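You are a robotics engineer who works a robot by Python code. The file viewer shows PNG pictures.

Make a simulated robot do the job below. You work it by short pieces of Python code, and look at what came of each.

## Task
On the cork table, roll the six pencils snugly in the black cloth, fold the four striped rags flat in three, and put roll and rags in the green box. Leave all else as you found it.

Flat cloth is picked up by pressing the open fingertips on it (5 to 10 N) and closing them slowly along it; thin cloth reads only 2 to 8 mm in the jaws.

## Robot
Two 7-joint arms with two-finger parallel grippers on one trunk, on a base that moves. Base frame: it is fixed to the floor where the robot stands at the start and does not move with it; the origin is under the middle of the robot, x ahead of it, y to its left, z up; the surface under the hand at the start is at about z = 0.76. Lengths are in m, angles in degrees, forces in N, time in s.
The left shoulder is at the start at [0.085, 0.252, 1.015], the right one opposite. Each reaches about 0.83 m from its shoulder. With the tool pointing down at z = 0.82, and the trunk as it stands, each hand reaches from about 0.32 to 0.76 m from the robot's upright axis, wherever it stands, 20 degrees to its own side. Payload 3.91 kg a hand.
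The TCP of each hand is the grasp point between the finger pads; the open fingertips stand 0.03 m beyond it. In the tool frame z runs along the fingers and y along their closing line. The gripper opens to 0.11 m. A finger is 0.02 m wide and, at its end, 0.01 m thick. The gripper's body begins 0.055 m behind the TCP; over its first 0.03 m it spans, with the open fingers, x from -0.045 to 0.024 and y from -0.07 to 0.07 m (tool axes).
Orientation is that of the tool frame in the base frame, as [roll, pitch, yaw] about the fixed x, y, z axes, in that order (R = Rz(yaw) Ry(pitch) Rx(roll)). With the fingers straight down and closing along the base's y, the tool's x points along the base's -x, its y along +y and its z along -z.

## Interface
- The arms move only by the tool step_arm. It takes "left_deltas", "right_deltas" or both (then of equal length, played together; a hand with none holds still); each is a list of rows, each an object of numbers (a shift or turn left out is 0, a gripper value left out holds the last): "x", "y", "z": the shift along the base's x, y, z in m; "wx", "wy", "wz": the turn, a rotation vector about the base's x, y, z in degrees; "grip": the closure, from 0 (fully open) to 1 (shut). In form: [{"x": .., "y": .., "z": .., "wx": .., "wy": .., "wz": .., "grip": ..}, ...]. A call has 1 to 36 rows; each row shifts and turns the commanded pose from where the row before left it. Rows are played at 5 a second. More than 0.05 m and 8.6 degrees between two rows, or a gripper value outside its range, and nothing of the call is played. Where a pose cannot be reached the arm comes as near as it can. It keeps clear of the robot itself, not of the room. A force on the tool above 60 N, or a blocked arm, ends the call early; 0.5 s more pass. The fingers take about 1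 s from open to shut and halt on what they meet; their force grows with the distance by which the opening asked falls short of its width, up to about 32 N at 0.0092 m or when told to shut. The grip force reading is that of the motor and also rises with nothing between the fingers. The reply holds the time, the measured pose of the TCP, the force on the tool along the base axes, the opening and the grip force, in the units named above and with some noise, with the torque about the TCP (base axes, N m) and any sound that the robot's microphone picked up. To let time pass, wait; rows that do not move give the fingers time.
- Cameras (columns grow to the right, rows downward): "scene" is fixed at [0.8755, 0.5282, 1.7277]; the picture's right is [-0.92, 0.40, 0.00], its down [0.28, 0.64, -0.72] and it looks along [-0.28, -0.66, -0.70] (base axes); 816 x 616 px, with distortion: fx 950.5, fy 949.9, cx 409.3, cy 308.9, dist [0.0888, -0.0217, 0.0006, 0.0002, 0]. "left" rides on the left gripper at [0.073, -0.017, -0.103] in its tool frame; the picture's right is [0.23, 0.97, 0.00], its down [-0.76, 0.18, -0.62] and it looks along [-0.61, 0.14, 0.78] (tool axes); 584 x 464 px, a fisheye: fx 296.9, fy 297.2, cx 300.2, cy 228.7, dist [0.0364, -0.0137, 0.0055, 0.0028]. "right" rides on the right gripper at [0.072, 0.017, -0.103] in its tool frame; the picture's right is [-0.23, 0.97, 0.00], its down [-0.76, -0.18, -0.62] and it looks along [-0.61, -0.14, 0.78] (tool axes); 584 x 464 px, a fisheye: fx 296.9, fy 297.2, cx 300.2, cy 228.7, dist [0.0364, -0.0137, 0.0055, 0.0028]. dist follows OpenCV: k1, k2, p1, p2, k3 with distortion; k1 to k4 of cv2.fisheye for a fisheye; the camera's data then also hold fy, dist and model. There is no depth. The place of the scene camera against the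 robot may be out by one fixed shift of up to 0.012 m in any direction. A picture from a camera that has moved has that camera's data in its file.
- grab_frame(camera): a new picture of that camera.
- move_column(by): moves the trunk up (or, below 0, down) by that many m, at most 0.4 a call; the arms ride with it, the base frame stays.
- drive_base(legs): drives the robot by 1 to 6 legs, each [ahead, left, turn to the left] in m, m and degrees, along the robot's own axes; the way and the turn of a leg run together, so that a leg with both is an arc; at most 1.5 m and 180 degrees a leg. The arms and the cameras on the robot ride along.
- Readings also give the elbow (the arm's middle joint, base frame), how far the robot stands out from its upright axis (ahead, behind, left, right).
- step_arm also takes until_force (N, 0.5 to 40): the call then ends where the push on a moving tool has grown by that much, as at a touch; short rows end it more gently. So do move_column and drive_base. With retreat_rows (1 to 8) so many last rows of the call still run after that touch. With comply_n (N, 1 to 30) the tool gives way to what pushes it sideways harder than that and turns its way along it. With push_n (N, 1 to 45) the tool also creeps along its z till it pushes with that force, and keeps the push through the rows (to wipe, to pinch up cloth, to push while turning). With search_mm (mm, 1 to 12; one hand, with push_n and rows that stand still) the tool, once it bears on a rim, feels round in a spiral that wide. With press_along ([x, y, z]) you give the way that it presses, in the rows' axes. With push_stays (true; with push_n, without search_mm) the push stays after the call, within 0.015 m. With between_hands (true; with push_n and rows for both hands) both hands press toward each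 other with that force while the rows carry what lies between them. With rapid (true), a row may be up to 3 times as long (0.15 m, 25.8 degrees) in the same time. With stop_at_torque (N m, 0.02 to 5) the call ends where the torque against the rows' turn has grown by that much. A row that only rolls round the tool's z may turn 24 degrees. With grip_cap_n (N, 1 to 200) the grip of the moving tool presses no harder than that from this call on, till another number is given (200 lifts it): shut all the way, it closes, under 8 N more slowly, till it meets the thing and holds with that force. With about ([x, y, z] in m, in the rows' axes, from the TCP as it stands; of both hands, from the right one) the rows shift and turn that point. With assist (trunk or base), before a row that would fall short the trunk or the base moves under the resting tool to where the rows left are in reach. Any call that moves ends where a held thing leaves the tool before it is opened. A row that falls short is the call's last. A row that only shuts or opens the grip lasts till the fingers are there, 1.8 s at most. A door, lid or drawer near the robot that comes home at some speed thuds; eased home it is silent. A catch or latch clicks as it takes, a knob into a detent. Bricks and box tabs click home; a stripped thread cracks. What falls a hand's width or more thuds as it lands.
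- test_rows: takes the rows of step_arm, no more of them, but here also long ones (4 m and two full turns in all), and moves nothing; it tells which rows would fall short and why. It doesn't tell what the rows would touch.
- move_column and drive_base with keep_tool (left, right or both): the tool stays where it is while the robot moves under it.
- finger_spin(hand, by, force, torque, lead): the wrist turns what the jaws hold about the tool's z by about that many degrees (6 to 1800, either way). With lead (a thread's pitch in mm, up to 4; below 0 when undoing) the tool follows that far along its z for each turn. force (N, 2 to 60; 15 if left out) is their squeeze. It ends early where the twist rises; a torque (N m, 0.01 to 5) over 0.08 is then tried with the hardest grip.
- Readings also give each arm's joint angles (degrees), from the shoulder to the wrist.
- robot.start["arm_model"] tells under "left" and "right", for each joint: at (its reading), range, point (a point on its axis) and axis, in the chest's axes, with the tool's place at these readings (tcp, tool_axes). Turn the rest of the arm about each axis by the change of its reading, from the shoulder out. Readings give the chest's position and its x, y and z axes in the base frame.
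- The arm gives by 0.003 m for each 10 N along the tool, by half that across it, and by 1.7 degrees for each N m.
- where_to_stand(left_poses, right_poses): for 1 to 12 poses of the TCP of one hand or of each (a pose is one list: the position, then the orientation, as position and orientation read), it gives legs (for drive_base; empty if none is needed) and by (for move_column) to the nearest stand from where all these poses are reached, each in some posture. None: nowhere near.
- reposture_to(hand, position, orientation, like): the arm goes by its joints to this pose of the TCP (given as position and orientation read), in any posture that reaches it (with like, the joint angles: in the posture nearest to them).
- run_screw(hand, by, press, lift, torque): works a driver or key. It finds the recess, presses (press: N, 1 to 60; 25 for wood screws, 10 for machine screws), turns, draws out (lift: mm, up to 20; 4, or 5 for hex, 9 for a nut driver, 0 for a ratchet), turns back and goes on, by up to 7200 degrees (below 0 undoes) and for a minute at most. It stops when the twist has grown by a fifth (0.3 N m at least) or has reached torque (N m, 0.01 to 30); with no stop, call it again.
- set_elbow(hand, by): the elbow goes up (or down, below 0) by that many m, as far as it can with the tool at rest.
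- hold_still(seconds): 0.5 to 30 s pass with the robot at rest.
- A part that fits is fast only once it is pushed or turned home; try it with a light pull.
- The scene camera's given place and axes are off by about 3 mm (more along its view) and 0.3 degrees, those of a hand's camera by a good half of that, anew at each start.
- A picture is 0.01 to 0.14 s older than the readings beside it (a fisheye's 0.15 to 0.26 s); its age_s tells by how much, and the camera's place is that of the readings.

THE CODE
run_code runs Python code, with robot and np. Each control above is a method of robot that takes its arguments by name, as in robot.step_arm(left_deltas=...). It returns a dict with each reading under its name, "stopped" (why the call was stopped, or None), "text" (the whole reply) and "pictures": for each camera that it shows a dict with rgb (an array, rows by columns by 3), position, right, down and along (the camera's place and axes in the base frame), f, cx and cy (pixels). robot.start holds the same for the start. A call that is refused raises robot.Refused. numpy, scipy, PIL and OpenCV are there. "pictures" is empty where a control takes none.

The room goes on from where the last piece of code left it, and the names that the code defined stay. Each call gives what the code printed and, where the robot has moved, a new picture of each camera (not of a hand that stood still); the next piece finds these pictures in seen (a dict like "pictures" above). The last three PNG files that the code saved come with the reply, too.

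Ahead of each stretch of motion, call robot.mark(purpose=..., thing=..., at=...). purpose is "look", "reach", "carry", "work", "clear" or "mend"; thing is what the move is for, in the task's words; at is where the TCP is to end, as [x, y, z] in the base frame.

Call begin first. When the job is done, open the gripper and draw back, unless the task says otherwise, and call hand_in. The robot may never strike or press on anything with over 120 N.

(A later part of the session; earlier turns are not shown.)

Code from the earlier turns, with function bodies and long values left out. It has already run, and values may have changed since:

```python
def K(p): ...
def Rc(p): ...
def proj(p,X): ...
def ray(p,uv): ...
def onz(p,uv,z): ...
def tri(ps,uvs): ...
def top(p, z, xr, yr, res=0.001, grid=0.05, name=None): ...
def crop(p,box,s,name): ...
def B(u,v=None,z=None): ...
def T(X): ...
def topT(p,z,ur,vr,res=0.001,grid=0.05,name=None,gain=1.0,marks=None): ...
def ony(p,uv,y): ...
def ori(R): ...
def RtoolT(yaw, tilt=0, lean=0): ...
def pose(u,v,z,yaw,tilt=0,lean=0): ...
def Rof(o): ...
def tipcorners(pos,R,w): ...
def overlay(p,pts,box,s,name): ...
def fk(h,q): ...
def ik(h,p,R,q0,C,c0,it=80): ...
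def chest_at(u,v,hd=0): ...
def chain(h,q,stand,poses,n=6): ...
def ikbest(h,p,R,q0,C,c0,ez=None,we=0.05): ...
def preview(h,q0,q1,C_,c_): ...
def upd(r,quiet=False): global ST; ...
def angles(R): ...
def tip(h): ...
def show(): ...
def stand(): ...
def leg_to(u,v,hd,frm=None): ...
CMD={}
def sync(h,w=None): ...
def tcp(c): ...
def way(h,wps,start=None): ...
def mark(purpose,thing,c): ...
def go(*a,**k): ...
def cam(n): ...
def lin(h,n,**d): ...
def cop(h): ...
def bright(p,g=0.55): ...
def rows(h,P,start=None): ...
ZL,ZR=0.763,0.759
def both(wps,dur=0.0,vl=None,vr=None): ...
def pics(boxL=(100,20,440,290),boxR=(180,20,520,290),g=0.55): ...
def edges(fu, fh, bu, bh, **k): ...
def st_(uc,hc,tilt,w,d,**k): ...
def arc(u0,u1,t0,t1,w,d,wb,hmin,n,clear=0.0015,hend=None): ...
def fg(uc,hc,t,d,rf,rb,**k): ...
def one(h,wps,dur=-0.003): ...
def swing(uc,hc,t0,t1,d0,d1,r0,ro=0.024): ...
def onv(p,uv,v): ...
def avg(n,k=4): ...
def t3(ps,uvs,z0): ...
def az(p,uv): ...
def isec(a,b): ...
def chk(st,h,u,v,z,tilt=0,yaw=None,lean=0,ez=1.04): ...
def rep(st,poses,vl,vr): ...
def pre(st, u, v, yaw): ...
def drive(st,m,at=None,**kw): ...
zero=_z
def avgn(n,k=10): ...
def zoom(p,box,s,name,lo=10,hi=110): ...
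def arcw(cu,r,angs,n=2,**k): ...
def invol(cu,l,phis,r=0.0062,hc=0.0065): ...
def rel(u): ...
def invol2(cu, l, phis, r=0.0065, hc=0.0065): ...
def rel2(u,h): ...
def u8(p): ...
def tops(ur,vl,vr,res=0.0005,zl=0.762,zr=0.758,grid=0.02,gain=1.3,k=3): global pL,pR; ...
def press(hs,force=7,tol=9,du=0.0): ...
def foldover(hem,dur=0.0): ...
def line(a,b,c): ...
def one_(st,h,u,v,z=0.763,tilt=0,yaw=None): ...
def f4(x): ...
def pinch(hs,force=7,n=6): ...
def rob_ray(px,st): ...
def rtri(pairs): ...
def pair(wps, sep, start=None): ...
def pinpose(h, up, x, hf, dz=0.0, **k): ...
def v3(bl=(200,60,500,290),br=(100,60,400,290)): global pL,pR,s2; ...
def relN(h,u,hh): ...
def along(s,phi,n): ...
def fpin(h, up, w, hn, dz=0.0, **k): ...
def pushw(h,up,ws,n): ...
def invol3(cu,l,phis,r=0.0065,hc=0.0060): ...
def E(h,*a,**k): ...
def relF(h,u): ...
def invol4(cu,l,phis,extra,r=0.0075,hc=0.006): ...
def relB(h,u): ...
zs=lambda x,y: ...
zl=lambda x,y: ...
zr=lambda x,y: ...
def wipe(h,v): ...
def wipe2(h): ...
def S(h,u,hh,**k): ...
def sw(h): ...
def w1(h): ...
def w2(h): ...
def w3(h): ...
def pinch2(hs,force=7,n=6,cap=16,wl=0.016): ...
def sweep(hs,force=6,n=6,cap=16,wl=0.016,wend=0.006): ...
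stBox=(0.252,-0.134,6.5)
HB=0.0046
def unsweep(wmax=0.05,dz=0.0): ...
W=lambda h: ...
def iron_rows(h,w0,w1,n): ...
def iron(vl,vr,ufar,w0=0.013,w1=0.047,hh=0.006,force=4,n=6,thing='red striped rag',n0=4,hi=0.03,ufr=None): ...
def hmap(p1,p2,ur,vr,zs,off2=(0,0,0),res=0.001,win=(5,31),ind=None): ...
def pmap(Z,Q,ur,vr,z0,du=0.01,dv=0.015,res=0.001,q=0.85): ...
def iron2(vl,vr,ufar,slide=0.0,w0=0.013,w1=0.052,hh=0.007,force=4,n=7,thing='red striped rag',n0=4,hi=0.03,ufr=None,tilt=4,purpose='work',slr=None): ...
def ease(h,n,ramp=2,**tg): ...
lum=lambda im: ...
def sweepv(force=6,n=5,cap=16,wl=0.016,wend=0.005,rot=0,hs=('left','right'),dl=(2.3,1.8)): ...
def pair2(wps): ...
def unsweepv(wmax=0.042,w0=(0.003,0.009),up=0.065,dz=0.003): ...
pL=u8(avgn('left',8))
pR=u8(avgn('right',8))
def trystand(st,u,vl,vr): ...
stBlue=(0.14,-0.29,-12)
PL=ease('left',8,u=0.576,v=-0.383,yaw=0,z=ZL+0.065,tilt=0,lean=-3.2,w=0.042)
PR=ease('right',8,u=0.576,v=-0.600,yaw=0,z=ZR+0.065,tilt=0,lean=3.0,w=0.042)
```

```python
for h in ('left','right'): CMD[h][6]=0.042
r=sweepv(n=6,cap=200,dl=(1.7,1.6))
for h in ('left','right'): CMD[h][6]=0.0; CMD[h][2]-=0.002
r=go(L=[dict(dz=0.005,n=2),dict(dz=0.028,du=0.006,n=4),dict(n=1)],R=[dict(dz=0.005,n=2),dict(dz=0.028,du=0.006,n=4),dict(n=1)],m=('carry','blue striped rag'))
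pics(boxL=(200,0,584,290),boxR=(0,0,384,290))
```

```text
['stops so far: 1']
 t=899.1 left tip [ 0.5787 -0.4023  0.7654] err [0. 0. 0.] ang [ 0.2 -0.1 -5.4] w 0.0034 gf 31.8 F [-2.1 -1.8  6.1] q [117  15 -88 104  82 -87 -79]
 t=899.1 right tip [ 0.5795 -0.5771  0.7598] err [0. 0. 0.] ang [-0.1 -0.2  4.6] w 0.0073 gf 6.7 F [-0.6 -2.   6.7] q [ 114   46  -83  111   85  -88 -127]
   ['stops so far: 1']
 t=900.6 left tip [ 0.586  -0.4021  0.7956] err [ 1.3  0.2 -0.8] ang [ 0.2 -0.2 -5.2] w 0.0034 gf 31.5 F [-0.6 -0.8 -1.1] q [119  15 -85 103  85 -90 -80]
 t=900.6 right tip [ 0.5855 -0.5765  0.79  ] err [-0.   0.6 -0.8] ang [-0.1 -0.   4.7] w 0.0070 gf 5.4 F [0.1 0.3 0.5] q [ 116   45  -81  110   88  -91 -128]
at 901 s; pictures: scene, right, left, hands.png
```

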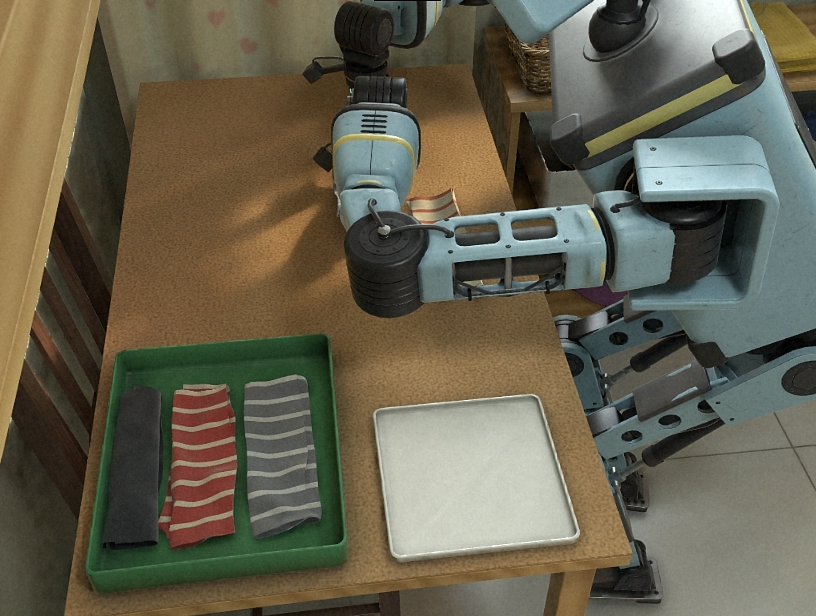

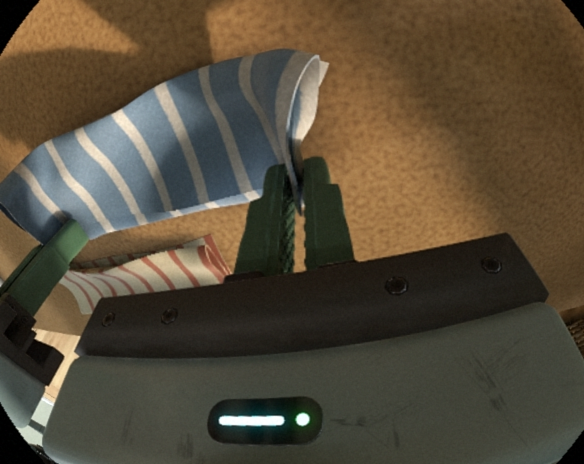

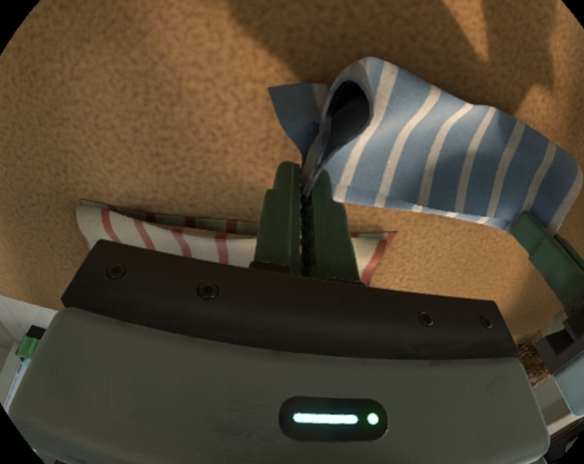

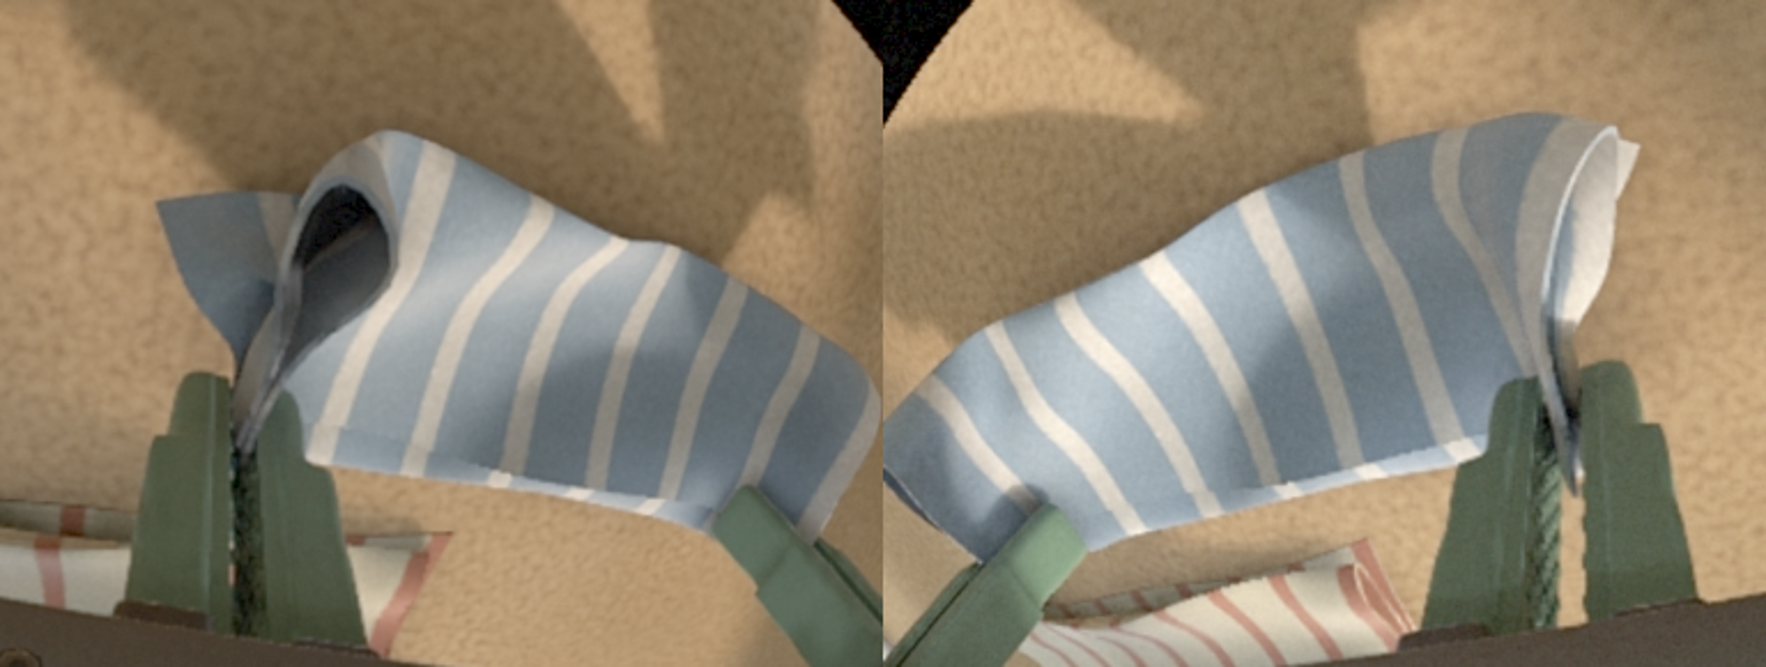

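```python
print(r['text'])
P=pair2([dict(n=3),dict(h=0.05,du=0.008,n=3),dict(n=1)])
r=go(**P,grip_cap_n=25,m=('carry','blue striped rag')); pics(boxL=(200,0,584,290),boxR=(0,0,384,290))
```

```text
t: 900.6
left_position: [0.455, -0.5438, 0.8255]
left_orientation: [174.8, -0.2, -15.6]
left_force: [-0.8, -0.6, -1.1]
left_ft_torque: [0.11, -0.1, -0.02]
left_gripper_width: 0.0034
left_grip_force: 31.5
left_joint angles: [119.4, 15.0, -84.9, 103.4, 84.8, -89.7, -79.8]
left_elbow: [0.565, -0.2381, 0.9921]
right_position: [0.4057, -0.7165, 0.8199]
right_orientation: [-175.3, 0.0, -15.9]
right_force: [0.2, 0.3, 0.5]
right_ft_torque: [-0.02, 0.02, 0.01]
right_gripper_width: 0.007
right_grip_force: 5.4
right_joint angles: [116.2, 45.0, -81.0, 110.0, 88.2, -91.1, -127.5]
right_elbow: [0.137, -0.8899, 0.9861]
left joints allow a turn about the tool's z of: [90.0, -260.0]
right joints allow a turn about the tool's z of: [300.0, -40.0]
trunk travel left (down, up): [-0.277, 0.237]
robot x, y, heading: [0.0531, -0.3251, -28.0]
stands out: [0.6, 0.32, 0.36, 0.54]
chest position: [0.1161, -0.351, 1.0304]
chest axes: [[0.7268, -0.3844, -0.5693], [0.4675, 0.884, 0.0], [0.5032, -0.2661, 0.8222]]
stops so far: 1
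   ['stops so far: 1']
 t=902.2 left tip [ 0.593  -0.4018  0.813 ] err [ 0.3  0.5 -0.8] ang [ 0.2 -0.2 -5.2] w 0.0034 gf 31.8 F [-0.8 -1.1 -0.9] q [121  15 -84 102  86 -91 -81]
 t=902.2 right tip [ 0.5933 -0.5763  0.8075] err [-0.2  0.8 -0.7] ang [-0.1 -0.1  4.7] w 0.0055 gf 22.7 F [0.2 0.6 0.6] q [ 118   44  -80  108   90  -93 -128]
at 902 s; pictures: scene, right, left, hands.png
```

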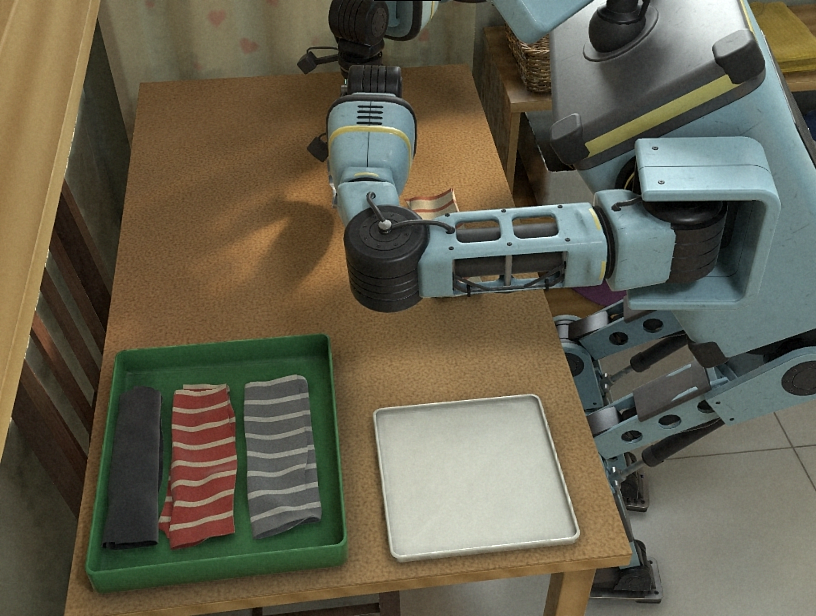

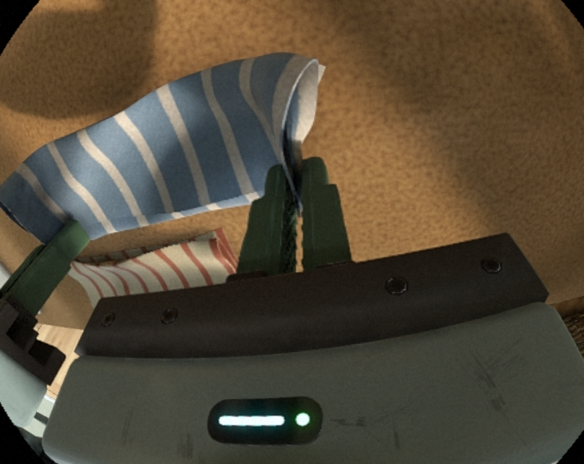

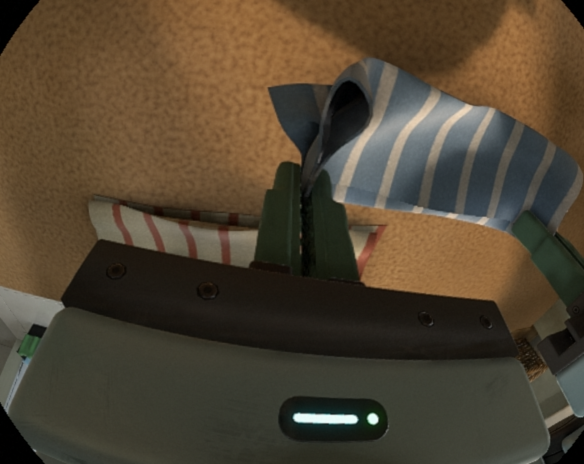

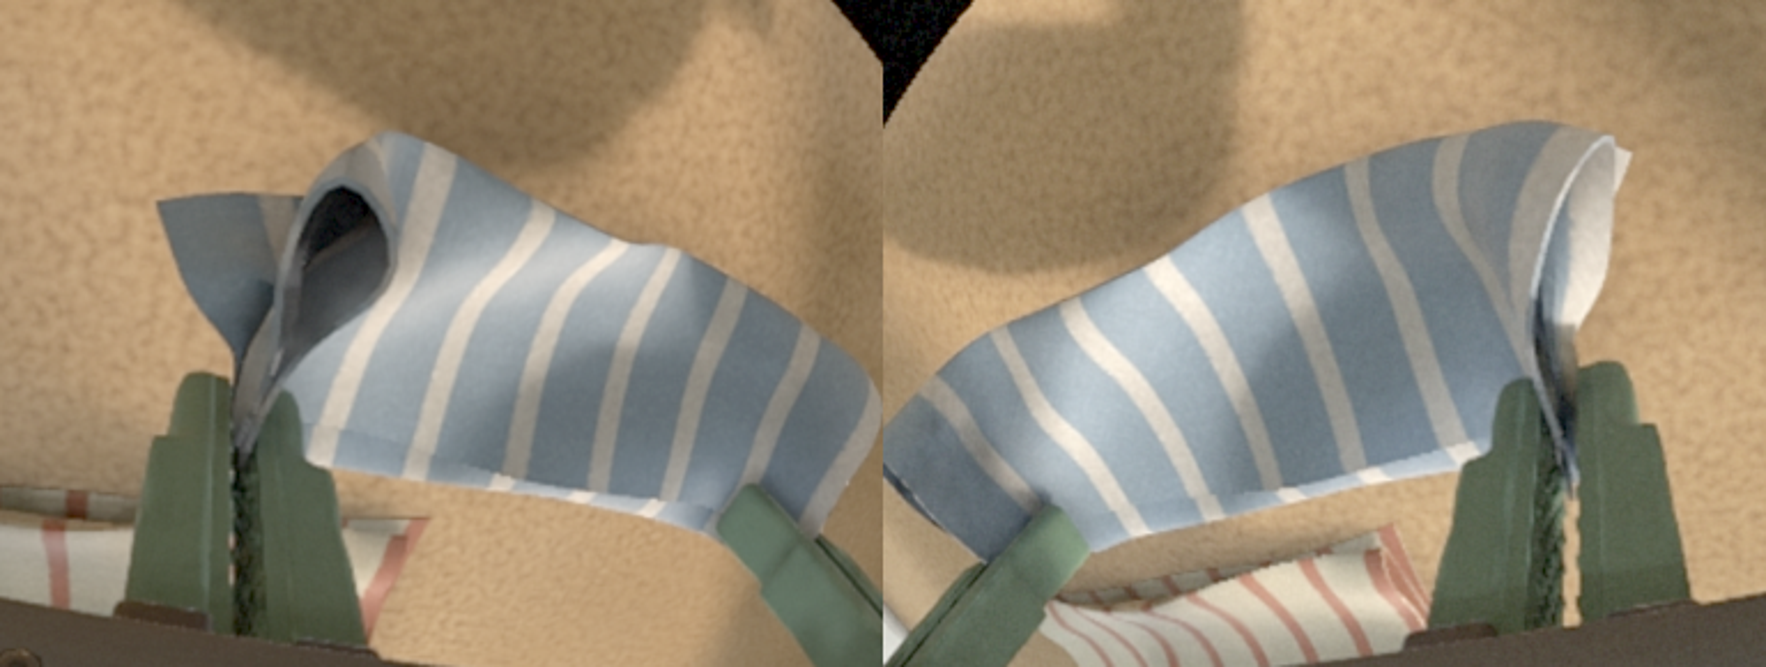

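```python
r=go(**pair2([dict(h=0.14,dv=0.06,du=0.04,n=6),dict(n=1)]),m=('carry','blue striped rag'),quiet=True)
drive(stBox,('carry','blue striped rag'),at=(0.74,0.0,ZL+0.14))
show()
P=pair2([dict(u=0.862,v=0.000,rot=0,h=0.125,n=10),dict(u=0.868,h=HB+0.088,n=3),dict(n=1)]); go(**P,test=True)
```

```text
['stops so far: 1']
stopped None stand [ 0.252 -0.127  6.9  ]
 t=906.2 left tip [ 0.7347 -0.0173  0.9038] ang [18.8 -1.4 -4.5] w 0.0034 gf 32.1 F [-0.5 -1.3 -0.5] q [129  23 -77 101  97 -99 -89] el [0.61 0.27 1.05]
 t=906.2 right tip [ 0.7914 -0.1817  0.8979] ang [18.6  1.3  4.4] w 0.0055 gf 23.0 F [0.2 0.3 0.5] q [ 128   30  -77   96   97 -101 -125] el [ 0.68 -0.47  1.04]
every row is in reach
at 906 s; pictures: scene, right, left
```

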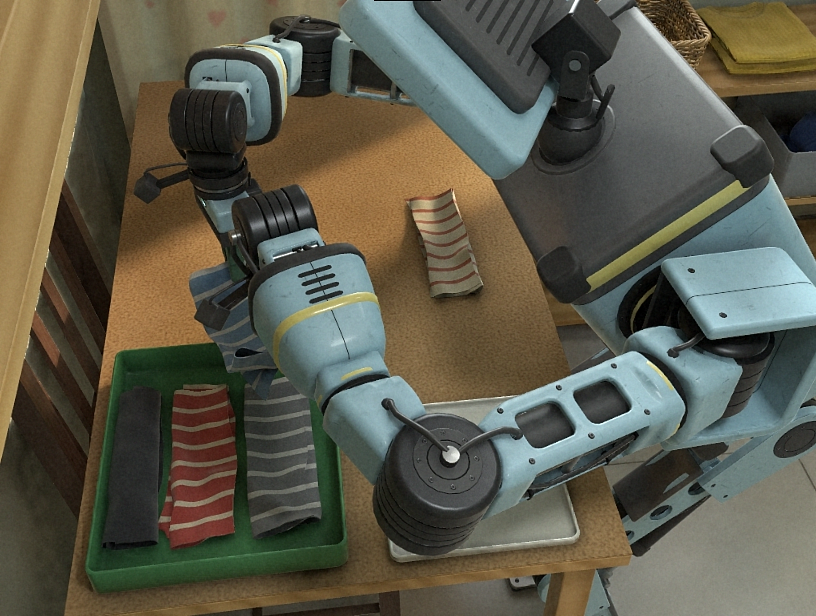

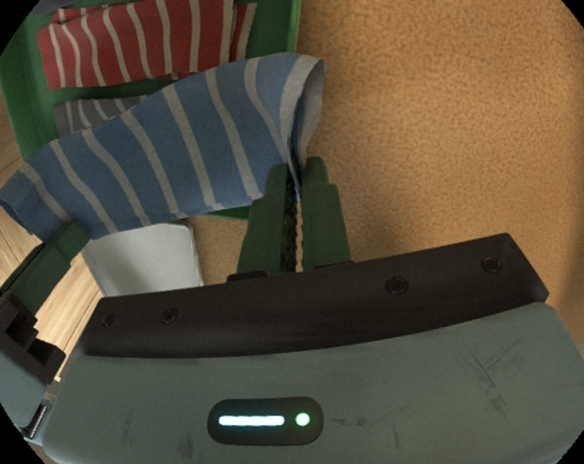

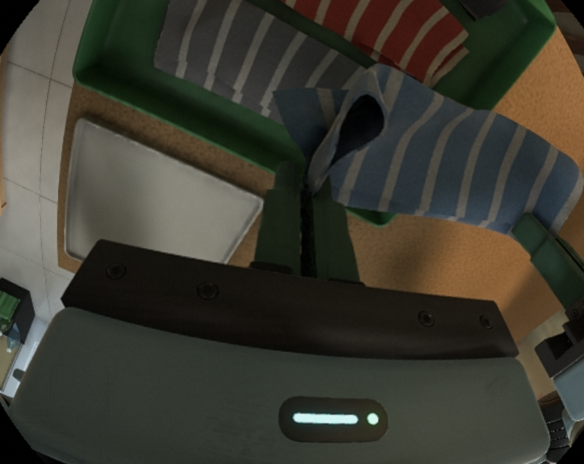

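```python
P=pair2([dict(u=0.845,v=0.000,rot=0,h=0.122,n=9),dict(u=0.853,h=HB+0.078,n=3),dict(n=1)])
r=go(**P,m=('carry','blue striped rag')); pics(boxL=(200,0,584,290),boxR=(0,0,384,290))
s=u8(avgn('scene',5)); zoom(s,(90,380,290,590),5,'s.png',5,170)
```

```text
['stops so far: 1']
 t=909.1 left tip [0.8532 0.0878 0.8461] err [ 0.2  0.8 -0.5] ang [ 0.   0.2 -4.7] w 0.0034 gf 32.1 F [-0.3 -1.3 -0.6] q [ 124   25  -79   73   90  -97 -138]
 t=909.1 right tip [ 0.8525 -0.0858  0.8404] err [-0.5  1.1 -0.2] ang [-0.3 -0.2  4.7] w 0.0055 gf 22.2 F [0.1 0.3 0.6] q [ 125   12  -82   72   89  -94 -113]
at 909 s; pictures: scene, right, left, hands.png, s.png
```

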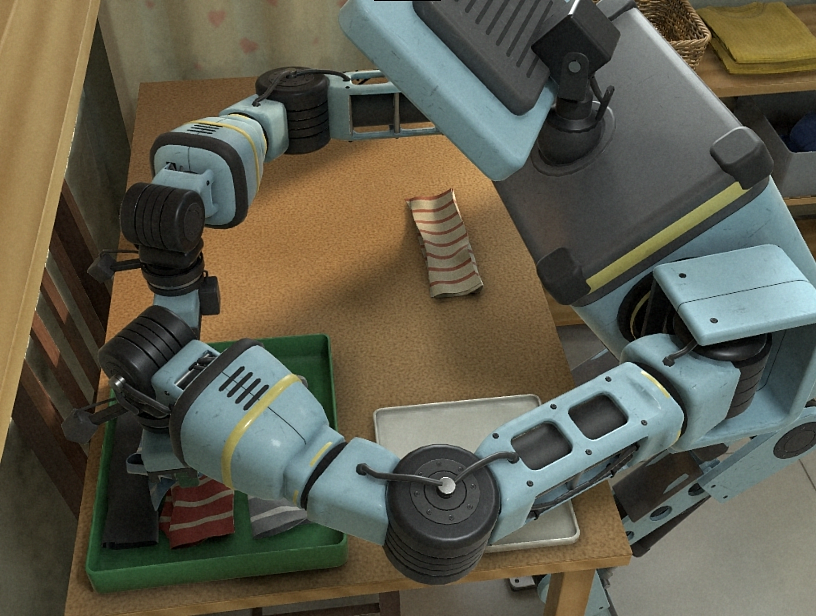

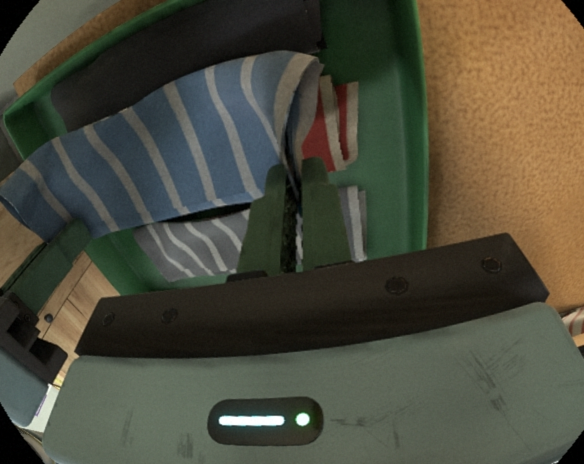

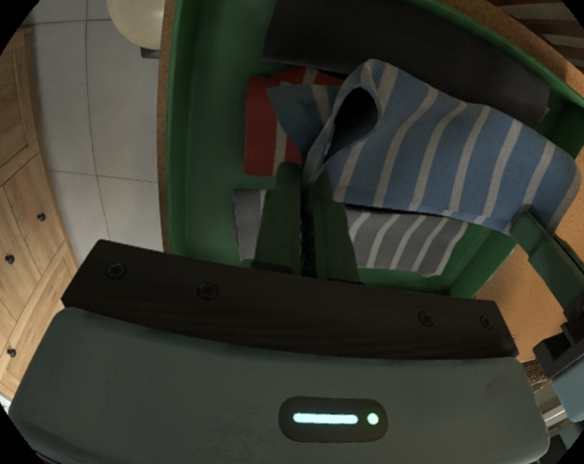

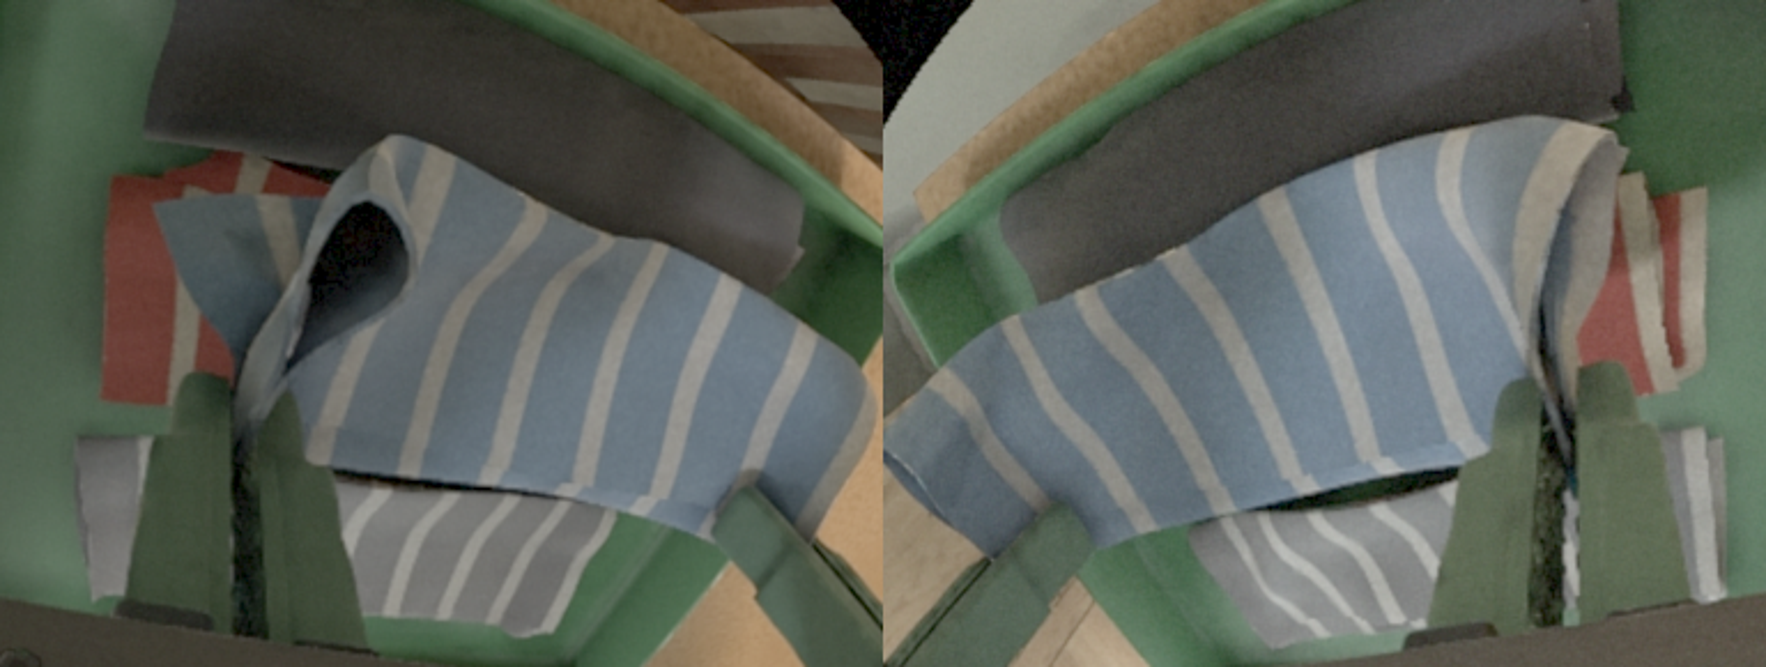

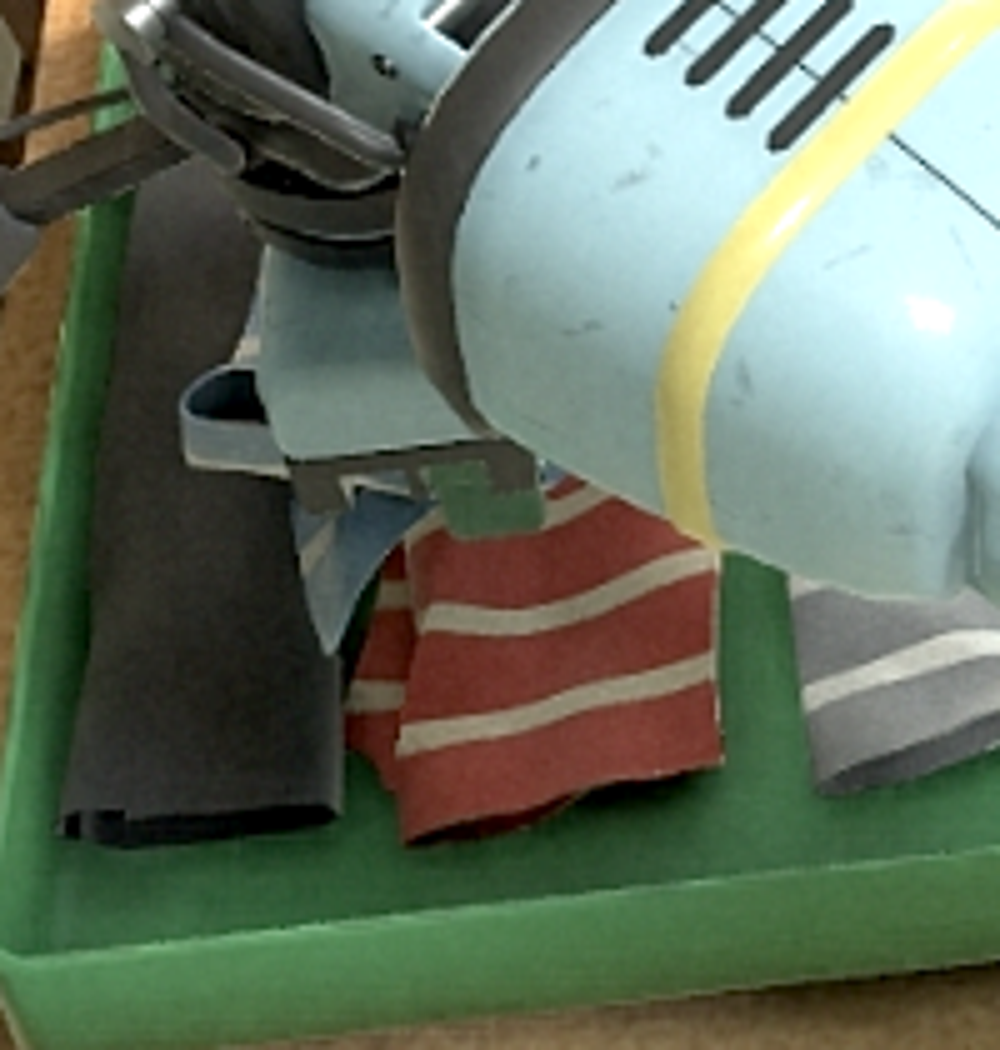

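```python
P=pair2([dict(u=0.843,h=HB+0.058,n=2),dict(u=0.830,h=HB+0.036,n=3),dict(u=0.821,h=HB+0.019,n=3),dict(n=1)])
r=go(**P,m=('carry','blue striped rag')); pics(boxL=(200,0,584,290),boxR=(0,0,384,290))
```

```text
['stops so far: 1']
 t=911.0 left tip [0.8212 0.0883 0.7869] err [ 0.2  1.3 -0.7] ang [ 0.   0.2 -4.6] w 0.0034 gf 32.1 F [-0.2 -1.1 -0.7] q [ 118   30  -81   84   87  -91 -133]
 t=911.0 right tip [ 0.8209 -0.0855  0.7812] err [-0.1  1.5 -0.4] ang [-0.3 -0.1  4.7] w 0.0055 gf 22.8 F [-0.   0.4  0.8] q [ 119   15  -85   81   85  -88 -107]
at 911 s; pictures: scene, right, left, hands.png
```

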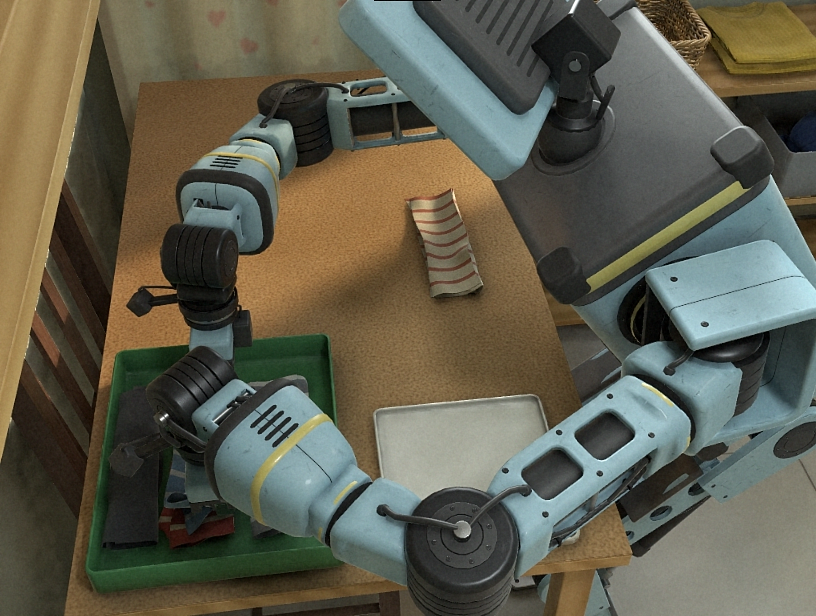

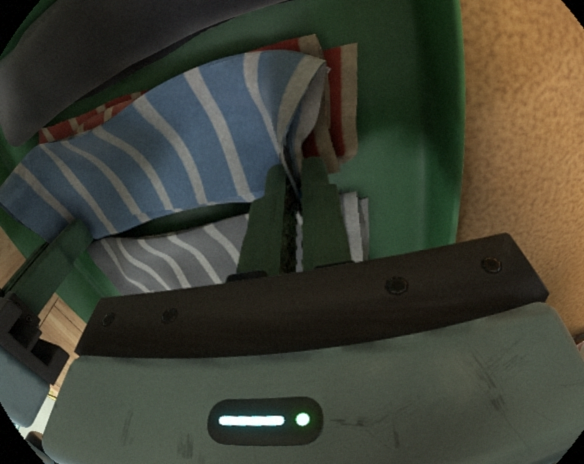

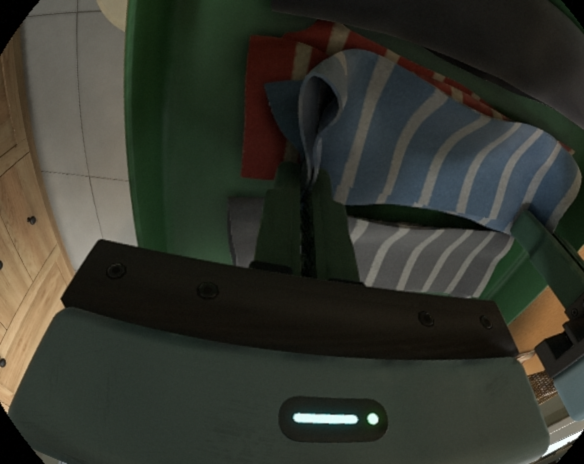

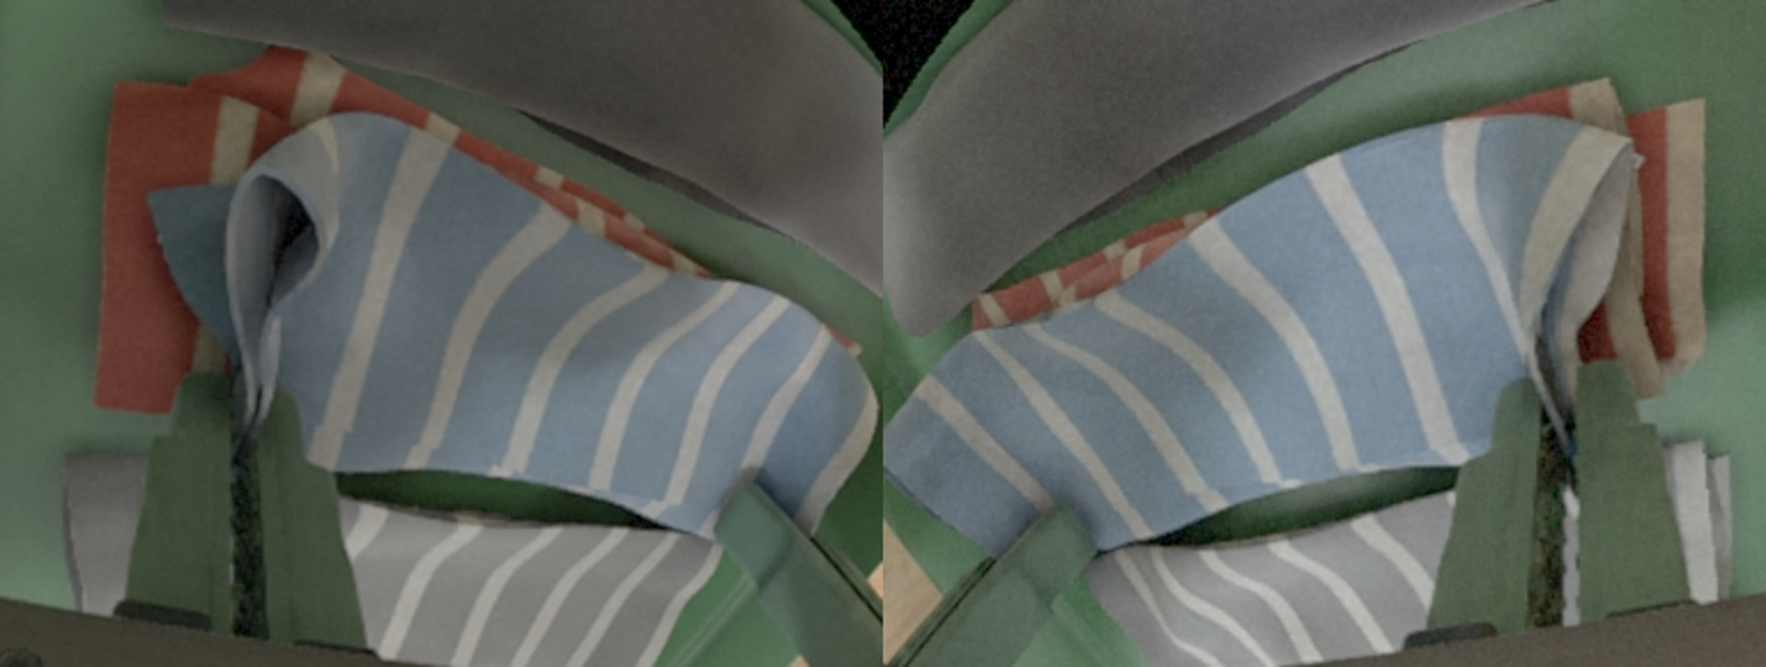

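```python
r=go(**unsweepv(wmax=0.046,w0=(0.003,0.005),up=0.06),m=('clear','blue striped rag'))
tops((0.76,0.92),(-0.02,0.16),(-0.16,0.02),res=0.0003,zl=0.786,zr=0.782,gain=2.2)
s=u8(avgn('scene',5)); zoom(s,(90,380,290,590),5,'s.png',5,170); pics(boxL=(200,0,584,290),boxR=(0,0,384,290))
```

```text
['stops so far: 1']
 t=913.4 left tip [0.8209 0.1096 0.8499] err [-0.1  1.2 -0.7] ang [ 0.1  0.2 -4.7] w 0.0463 gf 0.1 F [-0.1 -1.2 -0.8] q [ 124   32  -79   84   91  -97 -135]
 t=913.4 right tip [ 0.8209 -0.1061  0.8448] err [-0.1  1.4  0.2] ang [-0.3 -0.2  4.7] w 0.0463 gf 0.0 F [0.4 0.2 0.4] q [ 124   18  -81   84   90  -94 -107]
at 913 s; pictures: scene, right, left, top.png, s.png, hands.png
```

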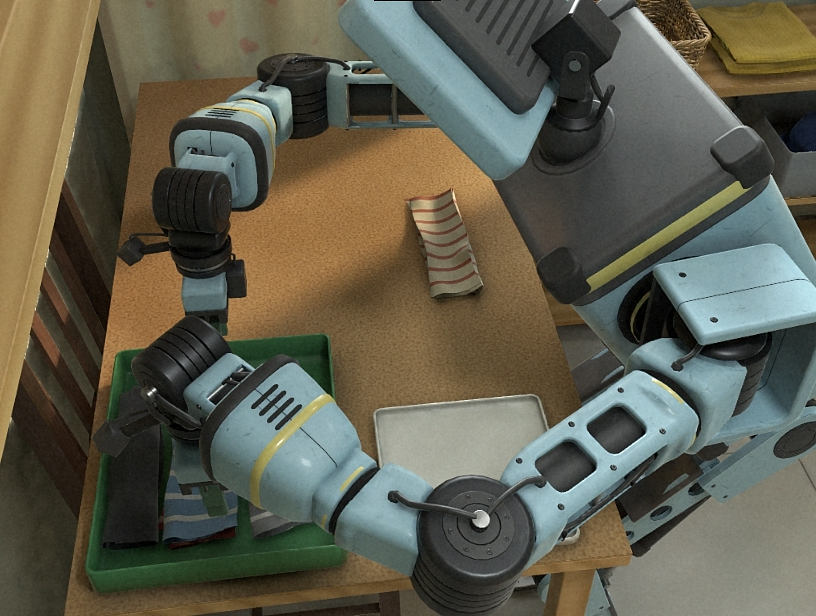

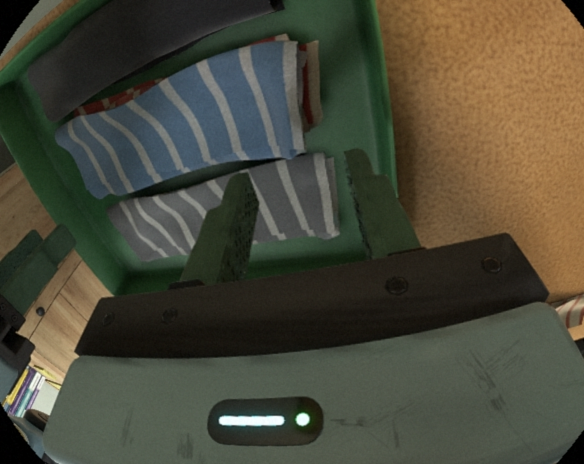

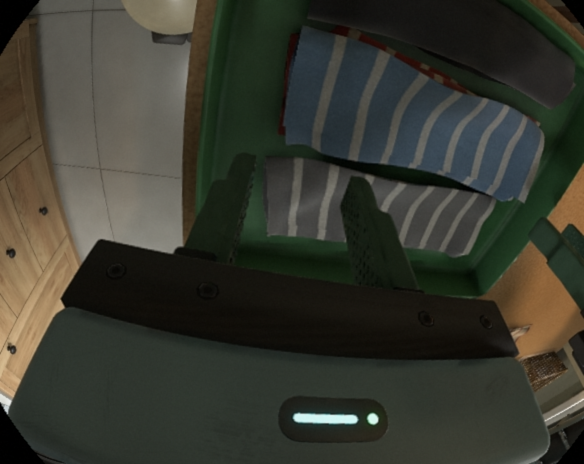

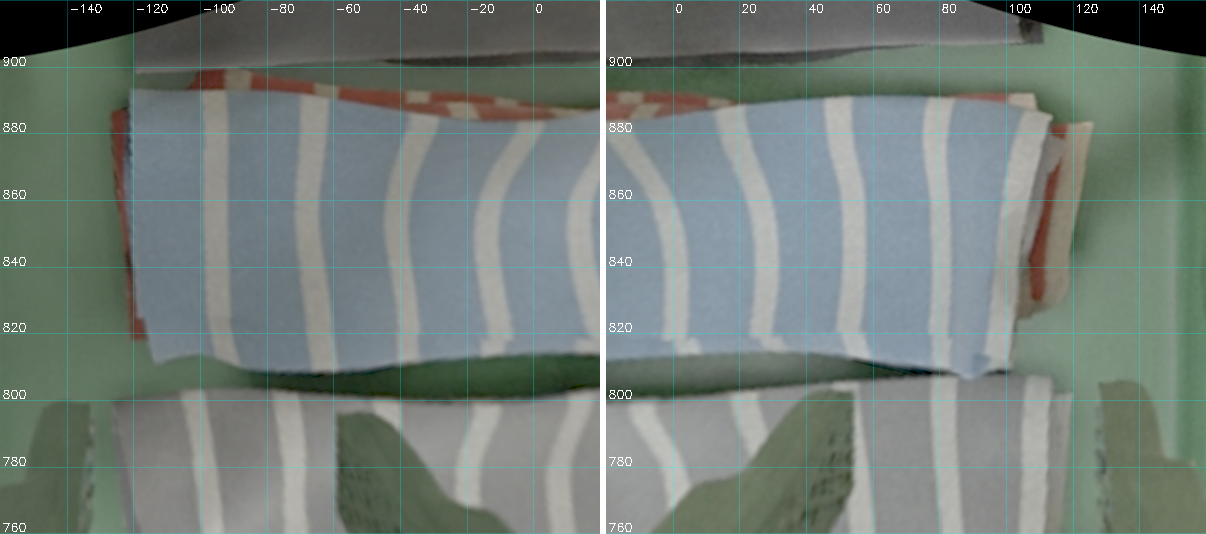

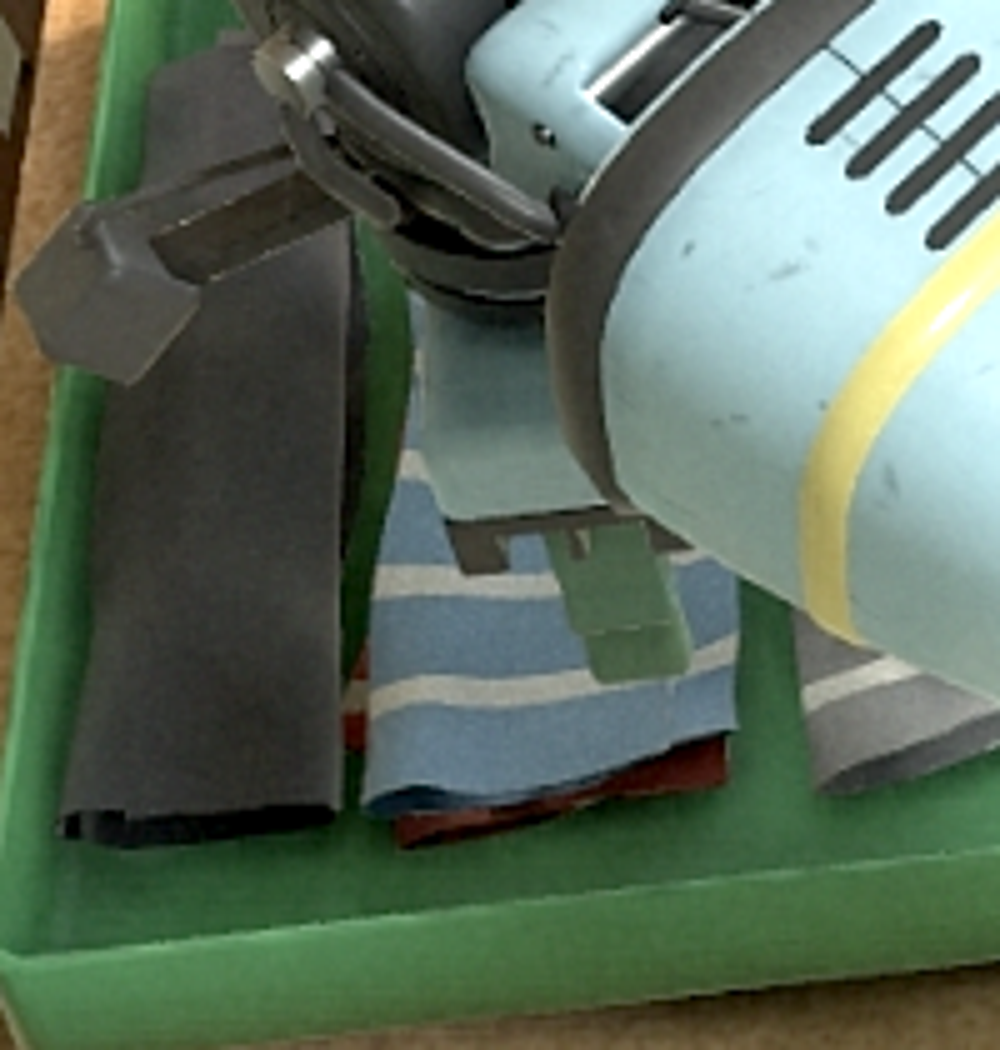

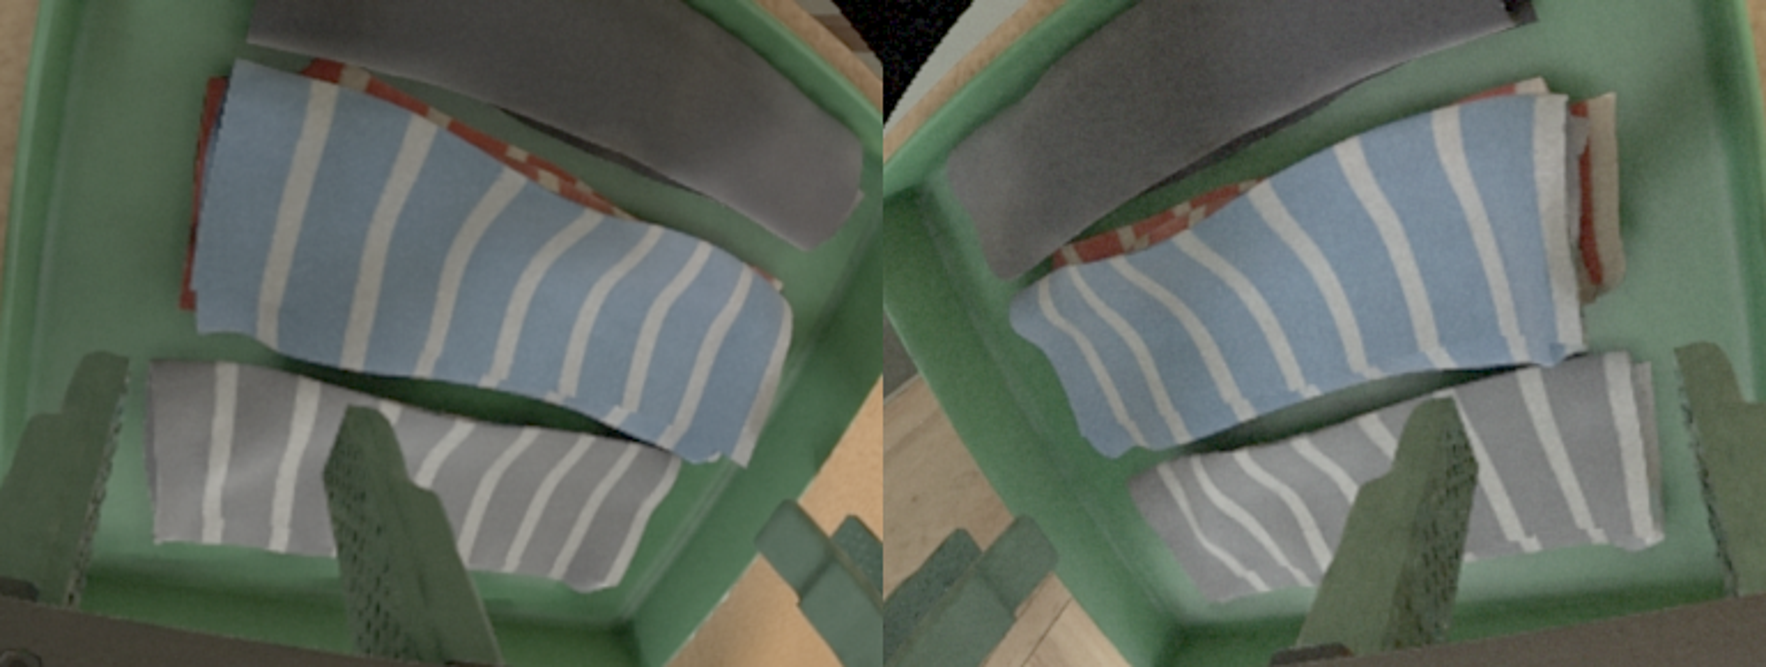

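```python
pL=u8(avgn('left',8)); pR=u8(avgn('right',8))
ur=(0.805,0.895); vr=(-0.125,0.13)
br=lambda im:(im[...,0].astype(float)+2)/(im[...,2].astype(float)+2)
Z,Q=hmap(pL,pR,ur,vr,np.arange(0.775,0.797,0.001),off2=(0,0,-0.004),ind=br); pmap(Z,Q,ur,vr,0.766,q=0.7)
Z,Q=hmap(pL,pR,ur,vr,np.arange(0.784,0.806,0.001),off2=(0,0,-0.004),ind=br); pmap(Z,Q,ur,vr,0.766,q=0.7)
zoom(pL,(440,70,580,230),6,'l.png',10,130); zoom(pR,(230,25,350,185),6,'r.png',10,150)
```

```text
115  100   85   70   55   40   25   10   -5  -20  -35  -50  -65  -80  -95 -110
0.890    18   15    .   24   24    .    .    .    .    .   23   20   18   15   13   13
0.880     .   18   19   22    .   28   29   29    .   24   21   19   19   19   20    .
0.870     .   15    .   19   19   20   20   21   19   18   16   15   16   18   27    .
0.860     .   11   31   31   14   14   14   14   31   31   31   12   14   16   30    .
0.850     .   11   12   31   31   11   30   10   10   30   31   12   14   17   25    .
0.840     .   12   12   14   14   11   30    9    9   10   11   14   16   19   28    .
0.830     .   13   13   16   16   12   31   10   10   12   13   17   18   21   31    .
0.820     .   12   13   17   17   13   13   12   12   15   16   19   20    .    .    .
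0.810    15   13   14   18   18   11   11    9    .    .    .    .    .    .   27    9
        115  100   85   70   55   40   25   10   -5  -20  -35  -50  -65  -80  -95 -110
0.890    18    .   36   24   24    .    .    .    .    .   23   20   18   18    .   18
0.880     .   18   38   37    .   28   29   29    .   24   39   19   19   19   20    .
0.870     .    .   33   19   19   20   20   21   19   18   34   35   36   18   27    .
0.860     .    .   31   31   32   32   32   32   31   31   31    .   34   18   30    .
0.850     .    .   32   31   31   31   30   29   29   30   31    .   36   18   25    .
0.840     .    .   34   32   33   33   30   30   30   31   33   36   37   19   28    .
0.830     .    .   35   33   35   35   31   31   32   33   36   18   40   21   33   38
0.820     .    .   34   33   18   35   30   30   29    .   32   19   20    .    .    .
0.810    18    .    .   18   18    .    .    .    .    .    .    .    .    .   27    .
at 913 s; pictures: l.png, r.png
```

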